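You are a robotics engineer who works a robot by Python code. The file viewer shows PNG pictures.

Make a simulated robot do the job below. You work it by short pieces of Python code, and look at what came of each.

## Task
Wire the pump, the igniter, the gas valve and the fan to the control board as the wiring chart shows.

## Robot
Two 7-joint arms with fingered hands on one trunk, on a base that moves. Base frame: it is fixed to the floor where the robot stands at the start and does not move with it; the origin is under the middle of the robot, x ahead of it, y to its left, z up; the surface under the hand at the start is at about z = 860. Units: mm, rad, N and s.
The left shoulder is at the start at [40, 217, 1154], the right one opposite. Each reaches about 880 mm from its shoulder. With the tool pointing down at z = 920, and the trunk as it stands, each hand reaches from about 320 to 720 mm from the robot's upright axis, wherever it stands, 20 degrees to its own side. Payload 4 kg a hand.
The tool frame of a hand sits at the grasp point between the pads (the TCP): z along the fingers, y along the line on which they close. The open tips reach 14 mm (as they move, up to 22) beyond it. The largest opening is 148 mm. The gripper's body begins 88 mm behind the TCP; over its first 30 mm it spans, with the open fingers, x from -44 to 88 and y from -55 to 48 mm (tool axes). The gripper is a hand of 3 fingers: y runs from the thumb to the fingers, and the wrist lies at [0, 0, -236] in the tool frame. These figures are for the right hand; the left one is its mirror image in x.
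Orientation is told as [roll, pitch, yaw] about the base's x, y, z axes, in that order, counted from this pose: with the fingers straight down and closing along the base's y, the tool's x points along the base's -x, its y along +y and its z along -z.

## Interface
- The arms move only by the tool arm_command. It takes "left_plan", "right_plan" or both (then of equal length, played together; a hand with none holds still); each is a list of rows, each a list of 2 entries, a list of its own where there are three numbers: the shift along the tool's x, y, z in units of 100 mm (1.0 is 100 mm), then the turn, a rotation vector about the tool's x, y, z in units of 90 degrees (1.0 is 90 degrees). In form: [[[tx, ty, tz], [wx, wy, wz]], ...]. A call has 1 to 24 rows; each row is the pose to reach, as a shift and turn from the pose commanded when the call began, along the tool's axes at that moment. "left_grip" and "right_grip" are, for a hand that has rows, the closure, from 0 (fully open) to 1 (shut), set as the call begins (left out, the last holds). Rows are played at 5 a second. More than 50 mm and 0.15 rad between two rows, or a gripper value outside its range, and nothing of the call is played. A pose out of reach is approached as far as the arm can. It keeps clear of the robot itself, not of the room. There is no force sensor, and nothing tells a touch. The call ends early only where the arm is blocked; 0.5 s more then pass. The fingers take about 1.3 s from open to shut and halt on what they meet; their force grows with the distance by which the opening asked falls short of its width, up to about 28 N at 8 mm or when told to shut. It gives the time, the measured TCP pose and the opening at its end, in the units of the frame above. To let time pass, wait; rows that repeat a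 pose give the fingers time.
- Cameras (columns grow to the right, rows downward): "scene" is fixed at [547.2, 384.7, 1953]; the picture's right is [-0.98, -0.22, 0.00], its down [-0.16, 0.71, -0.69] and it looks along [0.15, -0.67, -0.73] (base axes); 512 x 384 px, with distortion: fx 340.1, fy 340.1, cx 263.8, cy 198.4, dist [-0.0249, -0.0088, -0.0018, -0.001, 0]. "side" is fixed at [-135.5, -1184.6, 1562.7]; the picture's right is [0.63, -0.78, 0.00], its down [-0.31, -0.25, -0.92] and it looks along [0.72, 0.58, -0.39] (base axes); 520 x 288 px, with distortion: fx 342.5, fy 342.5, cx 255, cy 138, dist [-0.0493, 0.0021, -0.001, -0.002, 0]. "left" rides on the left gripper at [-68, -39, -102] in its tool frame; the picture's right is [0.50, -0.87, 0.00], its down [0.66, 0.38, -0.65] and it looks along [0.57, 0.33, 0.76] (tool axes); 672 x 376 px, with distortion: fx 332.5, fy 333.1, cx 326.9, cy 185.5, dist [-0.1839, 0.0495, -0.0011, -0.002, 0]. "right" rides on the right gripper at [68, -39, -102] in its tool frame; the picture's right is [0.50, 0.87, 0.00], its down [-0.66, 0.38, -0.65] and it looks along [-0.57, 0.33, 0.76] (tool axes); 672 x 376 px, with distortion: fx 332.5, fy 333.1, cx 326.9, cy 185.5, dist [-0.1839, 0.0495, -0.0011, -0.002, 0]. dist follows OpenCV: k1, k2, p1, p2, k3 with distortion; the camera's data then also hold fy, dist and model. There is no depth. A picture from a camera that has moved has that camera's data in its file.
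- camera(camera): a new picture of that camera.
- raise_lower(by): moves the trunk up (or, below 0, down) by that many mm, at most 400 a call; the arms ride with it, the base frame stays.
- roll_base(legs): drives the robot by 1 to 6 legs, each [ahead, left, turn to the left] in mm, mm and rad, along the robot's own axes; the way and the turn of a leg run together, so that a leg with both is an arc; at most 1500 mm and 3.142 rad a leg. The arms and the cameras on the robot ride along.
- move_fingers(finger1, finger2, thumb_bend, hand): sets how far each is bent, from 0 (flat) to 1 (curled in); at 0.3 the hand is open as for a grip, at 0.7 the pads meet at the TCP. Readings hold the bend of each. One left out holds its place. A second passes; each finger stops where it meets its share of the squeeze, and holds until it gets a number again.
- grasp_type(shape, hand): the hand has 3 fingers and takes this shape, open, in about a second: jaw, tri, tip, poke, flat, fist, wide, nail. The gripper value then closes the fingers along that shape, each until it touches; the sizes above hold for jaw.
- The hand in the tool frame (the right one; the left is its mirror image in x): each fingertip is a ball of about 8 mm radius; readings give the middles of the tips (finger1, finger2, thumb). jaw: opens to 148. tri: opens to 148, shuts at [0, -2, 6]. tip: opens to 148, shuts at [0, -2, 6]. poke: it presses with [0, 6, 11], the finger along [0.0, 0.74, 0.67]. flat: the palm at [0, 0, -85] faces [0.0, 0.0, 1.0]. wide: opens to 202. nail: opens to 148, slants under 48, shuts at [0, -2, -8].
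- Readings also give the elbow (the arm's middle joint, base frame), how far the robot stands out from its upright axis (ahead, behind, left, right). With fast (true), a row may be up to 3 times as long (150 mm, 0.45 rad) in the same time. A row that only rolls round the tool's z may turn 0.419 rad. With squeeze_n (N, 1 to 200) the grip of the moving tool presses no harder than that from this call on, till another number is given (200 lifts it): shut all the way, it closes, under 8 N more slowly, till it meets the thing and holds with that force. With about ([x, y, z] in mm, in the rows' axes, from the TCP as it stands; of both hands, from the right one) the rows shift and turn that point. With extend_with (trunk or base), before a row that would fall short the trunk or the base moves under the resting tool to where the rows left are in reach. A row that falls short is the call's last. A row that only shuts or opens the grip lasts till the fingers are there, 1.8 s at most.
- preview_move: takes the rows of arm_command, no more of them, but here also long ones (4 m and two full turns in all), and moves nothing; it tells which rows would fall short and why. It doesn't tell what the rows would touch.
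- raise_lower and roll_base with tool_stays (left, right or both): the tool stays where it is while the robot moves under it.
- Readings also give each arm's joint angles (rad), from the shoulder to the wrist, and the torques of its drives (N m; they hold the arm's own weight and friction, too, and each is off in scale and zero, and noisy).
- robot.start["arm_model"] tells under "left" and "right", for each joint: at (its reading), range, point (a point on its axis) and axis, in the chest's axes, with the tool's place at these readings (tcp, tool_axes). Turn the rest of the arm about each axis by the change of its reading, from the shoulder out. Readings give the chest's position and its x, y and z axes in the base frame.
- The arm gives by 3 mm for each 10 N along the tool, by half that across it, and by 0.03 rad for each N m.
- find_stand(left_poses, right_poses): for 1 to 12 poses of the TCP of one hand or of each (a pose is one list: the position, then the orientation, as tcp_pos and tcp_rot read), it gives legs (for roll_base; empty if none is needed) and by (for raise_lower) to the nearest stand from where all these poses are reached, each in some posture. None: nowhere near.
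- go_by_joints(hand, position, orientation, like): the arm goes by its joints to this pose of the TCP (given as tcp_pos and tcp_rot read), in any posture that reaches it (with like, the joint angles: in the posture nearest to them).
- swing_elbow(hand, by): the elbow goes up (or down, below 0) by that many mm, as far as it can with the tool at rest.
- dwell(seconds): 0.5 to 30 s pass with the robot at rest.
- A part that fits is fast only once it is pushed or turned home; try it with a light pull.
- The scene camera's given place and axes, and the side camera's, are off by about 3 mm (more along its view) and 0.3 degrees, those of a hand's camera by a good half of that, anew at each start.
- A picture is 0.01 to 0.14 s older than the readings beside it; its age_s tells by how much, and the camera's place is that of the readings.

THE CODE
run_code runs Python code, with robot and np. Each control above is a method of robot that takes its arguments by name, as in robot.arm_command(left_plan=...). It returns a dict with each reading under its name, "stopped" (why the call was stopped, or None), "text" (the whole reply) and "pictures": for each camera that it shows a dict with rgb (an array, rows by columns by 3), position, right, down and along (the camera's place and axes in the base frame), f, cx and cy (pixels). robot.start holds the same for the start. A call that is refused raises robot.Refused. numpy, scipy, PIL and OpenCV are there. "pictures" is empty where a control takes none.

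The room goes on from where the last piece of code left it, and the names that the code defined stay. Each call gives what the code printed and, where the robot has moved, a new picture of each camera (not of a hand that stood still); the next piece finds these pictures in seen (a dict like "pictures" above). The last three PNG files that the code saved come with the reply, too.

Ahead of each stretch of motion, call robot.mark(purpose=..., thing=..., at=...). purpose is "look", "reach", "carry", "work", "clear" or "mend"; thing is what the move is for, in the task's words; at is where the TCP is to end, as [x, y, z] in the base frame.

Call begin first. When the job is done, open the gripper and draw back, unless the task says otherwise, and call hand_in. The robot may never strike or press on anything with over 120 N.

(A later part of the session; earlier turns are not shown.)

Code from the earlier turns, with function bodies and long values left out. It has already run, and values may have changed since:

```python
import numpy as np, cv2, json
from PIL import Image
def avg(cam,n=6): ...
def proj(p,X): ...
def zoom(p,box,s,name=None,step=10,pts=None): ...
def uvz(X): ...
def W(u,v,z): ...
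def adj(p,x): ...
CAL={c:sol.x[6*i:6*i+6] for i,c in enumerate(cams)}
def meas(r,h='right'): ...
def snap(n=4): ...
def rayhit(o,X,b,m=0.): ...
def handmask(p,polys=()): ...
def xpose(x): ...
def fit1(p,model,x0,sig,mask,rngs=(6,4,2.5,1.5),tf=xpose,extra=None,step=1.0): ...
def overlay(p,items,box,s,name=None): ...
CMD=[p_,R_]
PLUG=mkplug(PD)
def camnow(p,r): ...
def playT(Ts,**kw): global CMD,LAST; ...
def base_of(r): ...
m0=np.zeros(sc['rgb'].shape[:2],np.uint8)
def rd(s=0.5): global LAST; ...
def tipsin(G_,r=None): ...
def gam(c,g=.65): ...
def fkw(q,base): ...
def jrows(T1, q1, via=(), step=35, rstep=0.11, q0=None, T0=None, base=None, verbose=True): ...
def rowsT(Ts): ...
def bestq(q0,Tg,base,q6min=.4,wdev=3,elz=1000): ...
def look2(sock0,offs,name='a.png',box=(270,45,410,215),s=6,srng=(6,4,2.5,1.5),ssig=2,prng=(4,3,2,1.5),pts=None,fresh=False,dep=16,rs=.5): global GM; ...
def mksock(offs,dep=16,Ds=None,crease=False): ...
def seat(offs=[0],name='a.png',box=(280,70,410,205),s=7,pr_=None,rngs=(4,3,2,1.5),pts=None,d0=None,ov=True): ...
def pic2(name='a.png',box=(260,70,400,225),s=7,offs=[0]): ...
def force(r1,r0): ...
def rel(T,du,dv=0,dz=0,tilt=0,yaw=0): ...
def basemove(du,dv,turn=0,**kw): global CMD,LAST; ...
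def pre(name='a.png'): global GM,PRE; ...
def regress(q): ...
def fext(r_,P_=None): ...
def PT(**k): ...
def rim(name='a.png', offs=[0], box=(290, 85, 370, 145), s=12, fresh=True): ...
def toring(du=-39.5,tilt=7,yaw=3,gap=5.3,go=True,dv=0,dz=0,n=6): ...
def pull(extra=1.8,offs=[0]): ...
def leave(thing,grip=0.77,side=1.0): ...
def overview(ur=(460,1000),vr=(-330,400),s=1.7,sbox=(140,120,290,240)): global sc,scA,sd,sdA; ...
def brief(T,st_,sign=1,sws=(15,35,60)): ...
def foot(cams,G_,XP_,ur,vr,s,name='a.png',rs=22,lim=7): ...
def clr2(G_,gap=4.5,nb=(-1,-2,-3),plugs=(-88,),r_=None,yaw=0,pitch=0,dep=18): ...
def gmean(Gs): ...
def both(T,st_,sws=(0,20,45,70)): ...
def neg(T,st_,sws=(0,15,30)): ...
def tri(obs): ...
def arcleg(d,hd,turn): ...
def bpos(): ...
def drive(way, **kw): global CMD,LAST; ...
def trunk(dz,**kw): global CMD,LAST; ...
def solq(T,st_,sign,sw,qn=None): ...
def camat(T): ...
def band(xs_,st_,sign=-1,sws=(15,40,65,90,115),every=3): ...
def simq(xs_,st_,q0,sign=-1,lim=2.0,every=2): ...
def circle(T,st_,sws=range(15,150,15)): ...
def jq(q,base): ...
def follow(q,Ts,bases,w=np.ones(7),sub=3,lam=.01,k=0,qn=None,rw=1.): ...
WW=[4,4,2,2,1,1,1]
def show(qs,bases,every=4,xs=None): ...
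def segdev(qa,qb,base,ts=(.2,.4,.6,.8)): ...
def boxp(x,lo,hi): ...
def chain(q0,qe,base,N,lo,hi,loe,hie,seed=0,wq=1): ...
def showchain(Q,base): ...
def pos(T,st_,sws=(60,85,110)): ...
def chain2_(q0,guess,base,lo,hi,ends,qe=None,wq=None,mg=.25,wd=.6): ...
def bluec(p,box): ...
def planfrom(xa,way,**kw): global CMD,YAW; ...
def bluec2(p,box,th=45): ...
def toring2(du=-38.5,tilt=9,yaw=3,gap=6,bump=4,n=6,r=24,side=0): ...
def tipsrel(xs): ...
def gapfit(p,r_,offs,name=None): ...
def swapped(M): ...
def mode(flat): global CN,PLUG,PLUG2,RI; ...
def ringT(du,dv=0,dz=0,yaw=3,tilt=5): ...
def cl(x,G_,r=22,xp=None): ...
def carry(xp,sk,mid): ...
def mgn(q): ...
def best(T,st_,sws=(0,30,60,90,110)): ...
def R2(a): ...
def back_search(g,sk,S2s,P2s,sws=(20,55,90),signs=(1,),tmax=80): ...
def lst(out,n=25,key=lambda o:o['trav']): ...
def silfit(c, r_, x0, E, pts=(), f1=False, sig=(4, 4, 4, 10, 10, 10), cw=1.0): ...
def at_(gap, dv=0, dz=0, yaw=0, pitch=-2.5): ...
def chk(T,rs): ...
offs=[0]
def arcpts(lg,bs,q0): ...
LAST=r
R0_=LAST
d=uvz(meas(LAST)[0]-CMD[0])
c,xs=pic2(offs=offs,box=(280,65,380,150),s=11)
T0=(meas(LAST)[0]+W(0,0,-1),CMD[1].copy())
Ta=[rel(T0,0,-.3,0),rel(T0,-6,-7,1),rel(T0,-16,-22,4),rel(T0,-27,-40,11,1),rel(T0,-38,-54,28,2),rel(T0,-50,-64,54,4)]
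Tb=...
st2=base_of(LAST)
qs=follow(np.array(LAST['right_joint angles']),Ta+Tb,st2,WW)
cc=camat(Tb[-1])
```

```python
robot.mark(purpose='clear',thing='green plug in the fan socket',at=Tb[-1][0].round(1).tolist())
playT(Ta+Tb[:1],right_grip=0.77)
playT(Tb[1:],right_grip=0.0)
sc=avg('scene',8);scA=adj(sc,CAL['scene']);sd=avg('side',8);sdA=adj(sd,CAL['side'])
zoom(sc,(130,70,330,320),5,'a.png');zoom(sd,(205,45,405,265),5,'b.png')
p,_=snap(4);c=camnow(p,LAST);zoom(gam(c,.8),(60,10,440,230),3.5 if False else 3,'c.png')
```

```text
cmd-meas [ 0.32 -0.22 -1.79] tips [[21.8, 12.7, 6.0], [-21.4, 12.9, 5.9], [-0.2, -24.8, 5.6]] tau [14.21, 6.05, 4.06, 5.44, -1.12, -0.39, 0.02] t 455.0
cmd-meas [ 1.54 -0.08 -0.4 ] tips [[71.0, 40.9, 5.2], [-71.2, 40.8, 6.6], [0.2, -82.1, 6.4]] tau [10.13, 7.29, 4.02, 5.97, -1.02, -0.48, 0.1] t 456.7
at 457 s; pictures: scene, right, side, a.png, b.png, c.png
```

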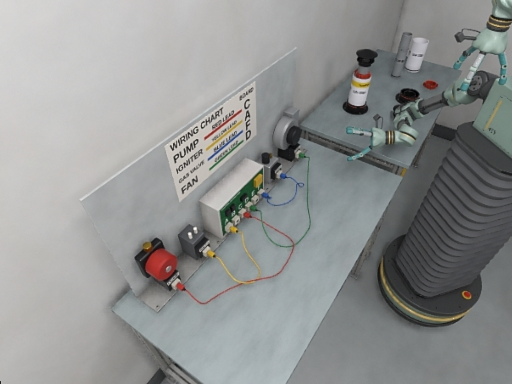

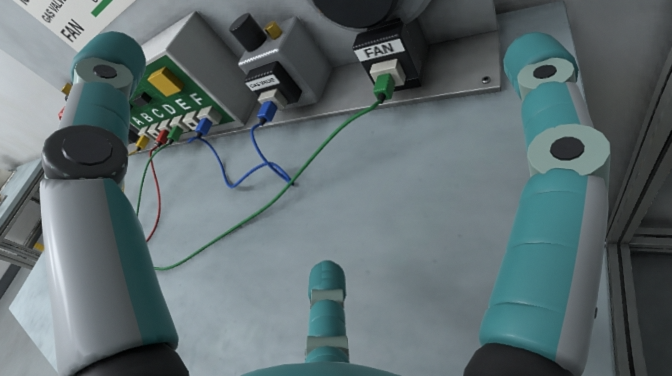

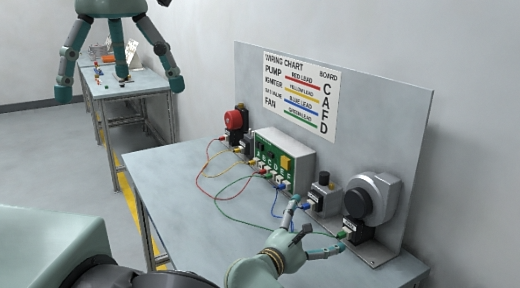

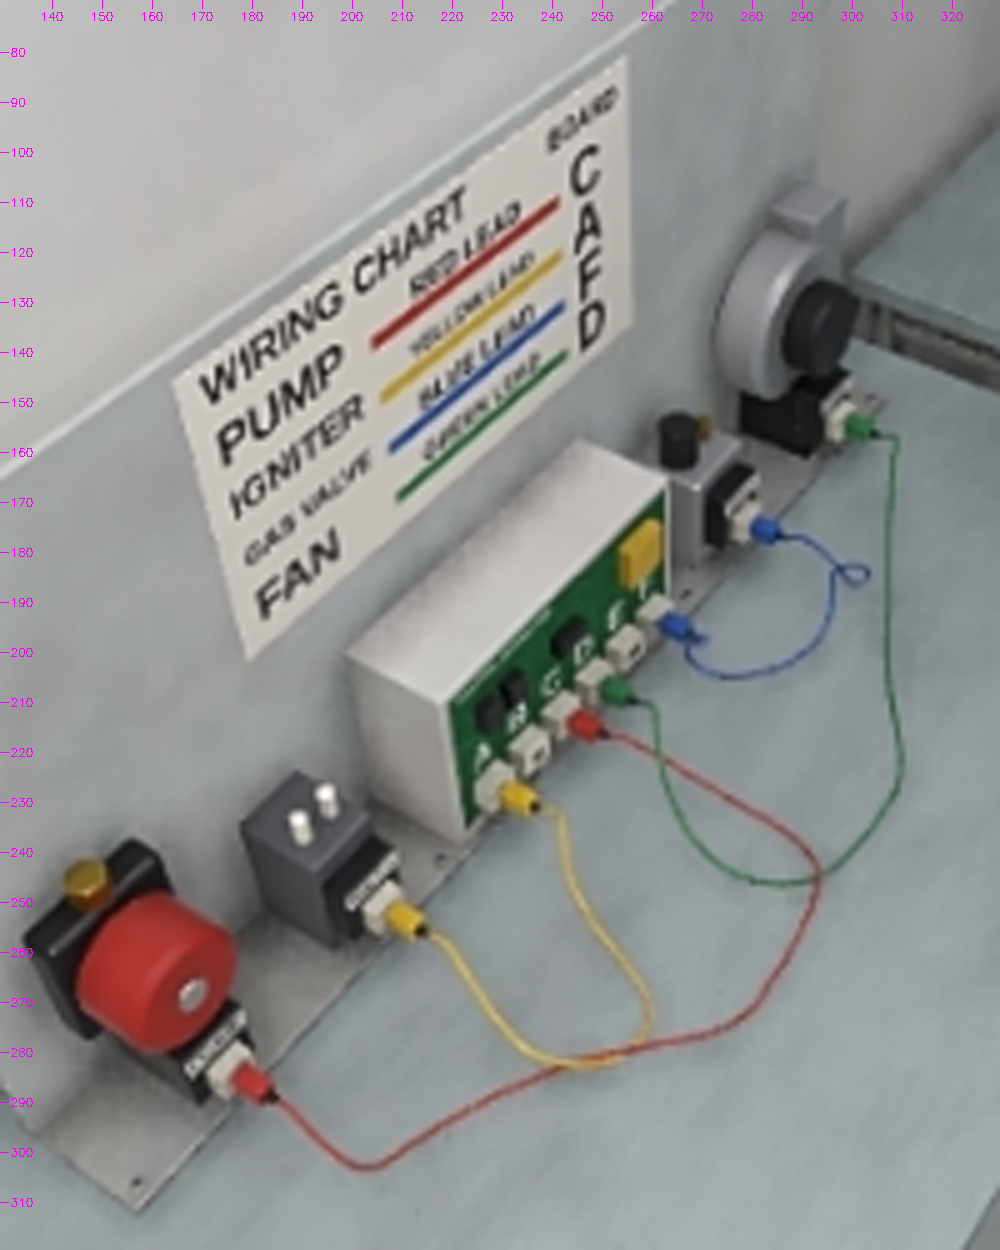

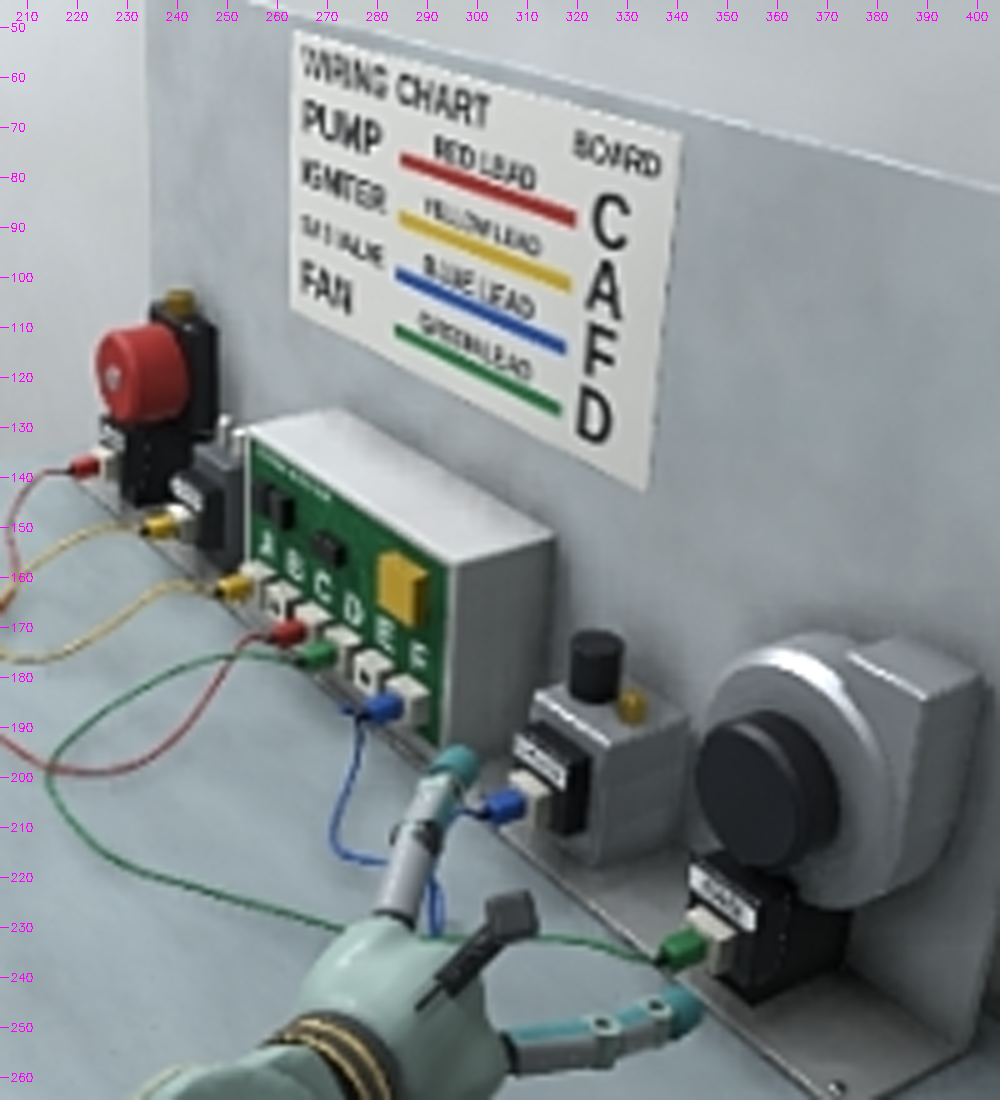

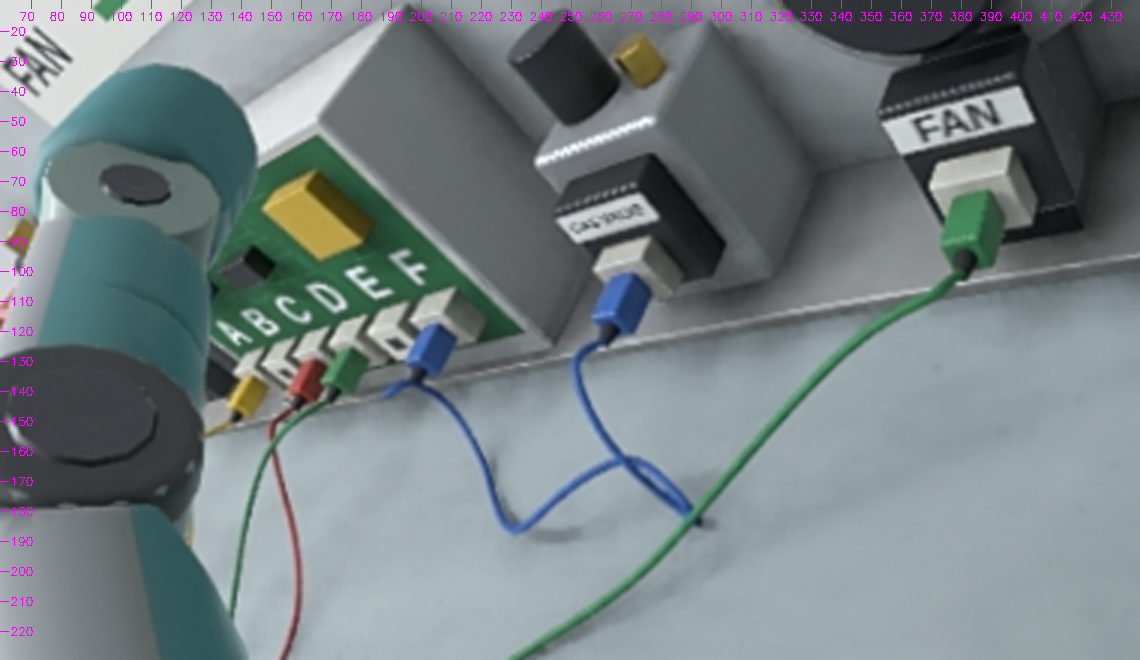

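```python
names=dict(pump=245,igniter=85,A=-50.5,C=-138.5,D=-182.5,F=-270.3,gas=-414.9,fan=-584.7)
tiles=[]
for cam_,half,s in ((scA,10,8),(sdA,10,8)):
    row=[]
    for n_,v in names.items():
        x0=np.array([938.3,v,914.9,0,90,0.]);u=proj(cam_,W(926,v,915))[0].round().astype(int)
        overlay(cam_,[(PLUG[:1],xpose(x0),(255,255,255))],(u[0]-half,u[1]-half,u[0]+half,u[1]+half),s,'t.png');row.append(np.array(Image.open('t.png').convert('RGB')))
    tiles.append(np.hstack(row))
Image.fromarray(np.vstack(tiles)).save('a.png')
for n_,v in names.items():
    o=[]
    for cam_ in (scA,sdA):
        try:
            x,i=fit1(cam_,PLUG[:1],np.array([938.3,v,914.9,0,90,0.]),[5,.5,.5,.1,.1,.1],np.zeros(cam_['rgb'].shape[:2],m0.dtype)+m0.flat[0],(2,1.5,1),step=1.5);o.append('%.1f (n%d)'%(938.3-x[0],i['n']))
        except Exception as e: o.append(str(e)[:40])
    print(n_,'gap mm',o)
import os;os.remove('t.png')
print([uvz(meas(LAST)[0]+meas(LAST)[1]@np.array(t)).round().tolist() for t in LAST['right_fingertips']])
```

```text
pump gap mm ['1.4 (n54)', '5.5 (n60)']
igniter gap mm ['-0.5 (n54)', '5.2 (n49)']
A gap mm ['0.2 (n58)', '4.7 (n44)']
C gap mm ['3.2 (n57)', '4.4 (n54)']
D gap mm ['2.6 (n52)', '5.5 (n41)']
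F gap mm ['1.9 (n51)', '3.3 (n57)']
gas gap mm ['2.9 (n60)', '3.9 (n60)']
fan gap mm ['2.1 (n57)', '2.4 (n55)']
[[772.0, -725.0, 1042.0], [709.0, -617.0, 973.0], [734.0, -607.0, 1113.0]]
at 457 s; pictures: a.png
```

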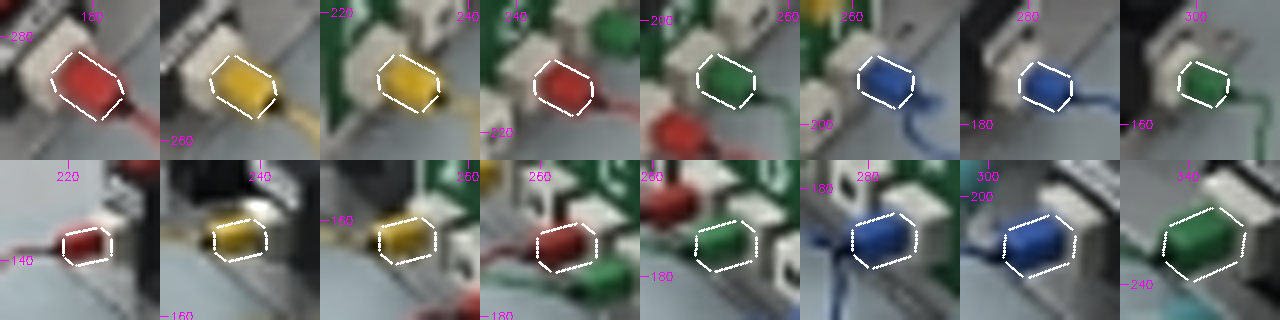

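```python
tiles=[];mk=handmask(p,[])
for n_,dep,of in (('A',18,[0]),('C',18,[0]),('D',18,[0]),('F',18,[0]),('gas',14.4,[0]),('fan',14.4,[0])):
    v=names[n_];s0=np.array([938.4,v,914.9,0,0,0.]);t,R=xpose(np.r_[s0[:3],0,90,0]);o=R.T@(c['position']-t)
    xs_,j=fit1(c,mksock(of,dep),s0,[1.5,1.5,1.5,.1,.1,.1],mk,(2,1.5,1),extra=lambda X:~rayhit(o,(X-t)@R,PLUG[0],2.))
    u=proj(c,W(928,v,915))[0].round().astype(int);h=14 if n_ in 'ACDF' else 28
    overlay(gam(c,.8),[(PLUG[:1],xpose(np.r_[xs_[:3],0,90,0]),(255,0,255))],(u[0]-h,u[1]-h,u[0]+h,u[1]+h),196//h,'a.png');tiles.append(np.array(Image.open('a.png').convert('RGB')))
    print(n_,xs_[:3].round(1),j['n'],j['rms'])
Image.fromarray(np.vstack([np.hstack(tiles[:3]),np.hstack(tiles[3:])])).save('a.png')
zoom(sc,(160,238,230,300),14,'b.png')
```

```text
A [938.7 -51.2 914.4] 71 0.29
C [ 937.4 -137.8  914.7] 63 0.3
D [ 937.9 -181.9  914.7] 80 0.26
F [ 937.7 -269.3  914.6] 88 0.28
gas [ 937.9 -413.6  914.3] 82 0.28
fan [ 937.9 -584.5  914.5] 84 0.13
at 457 s; pictures: a.png, b.png
```

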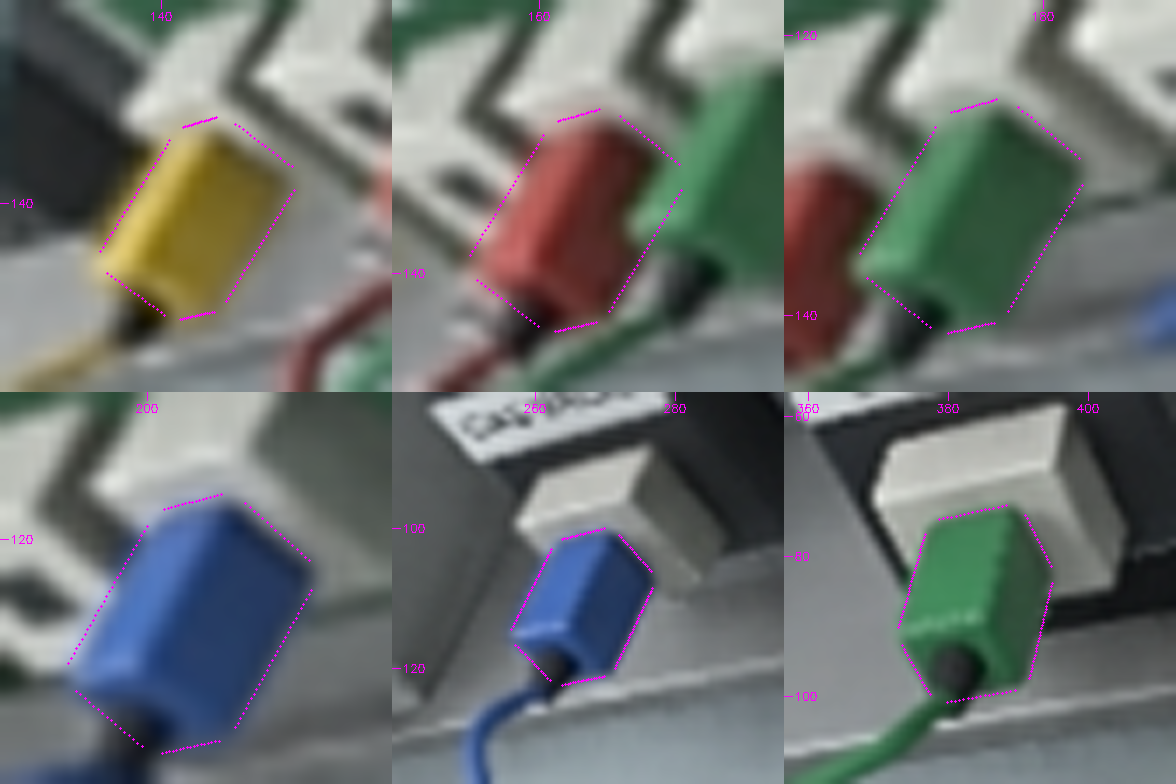

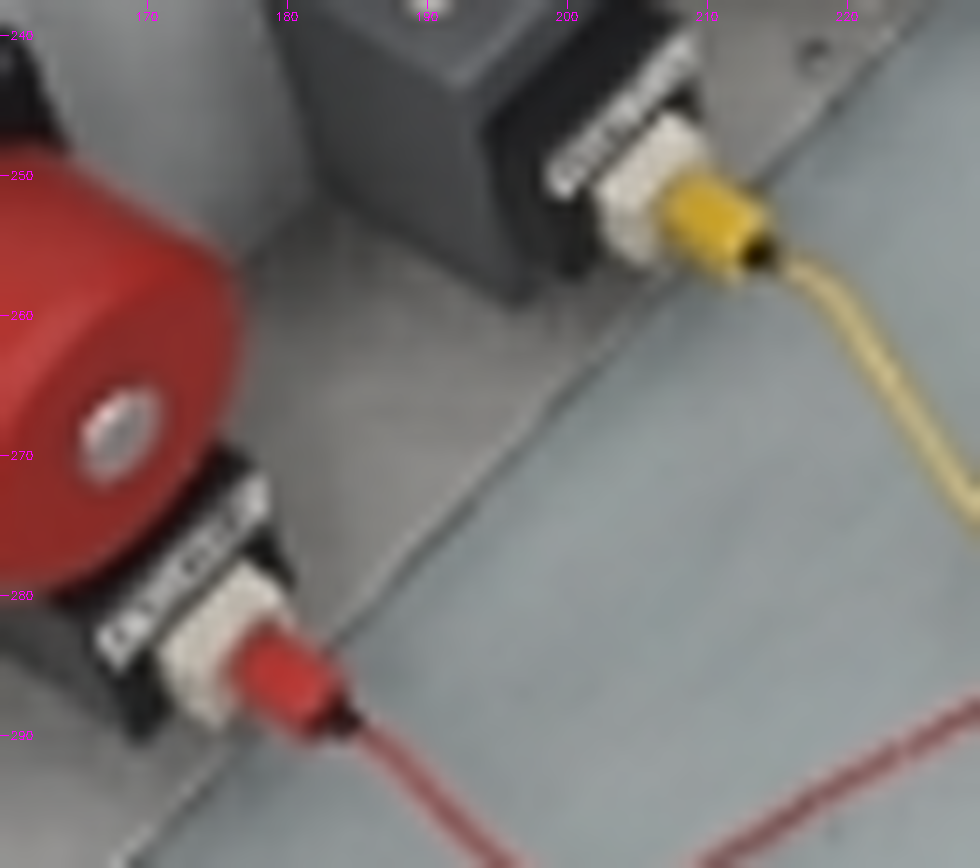

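Request:
hand_in()

```text
Handed in.
```

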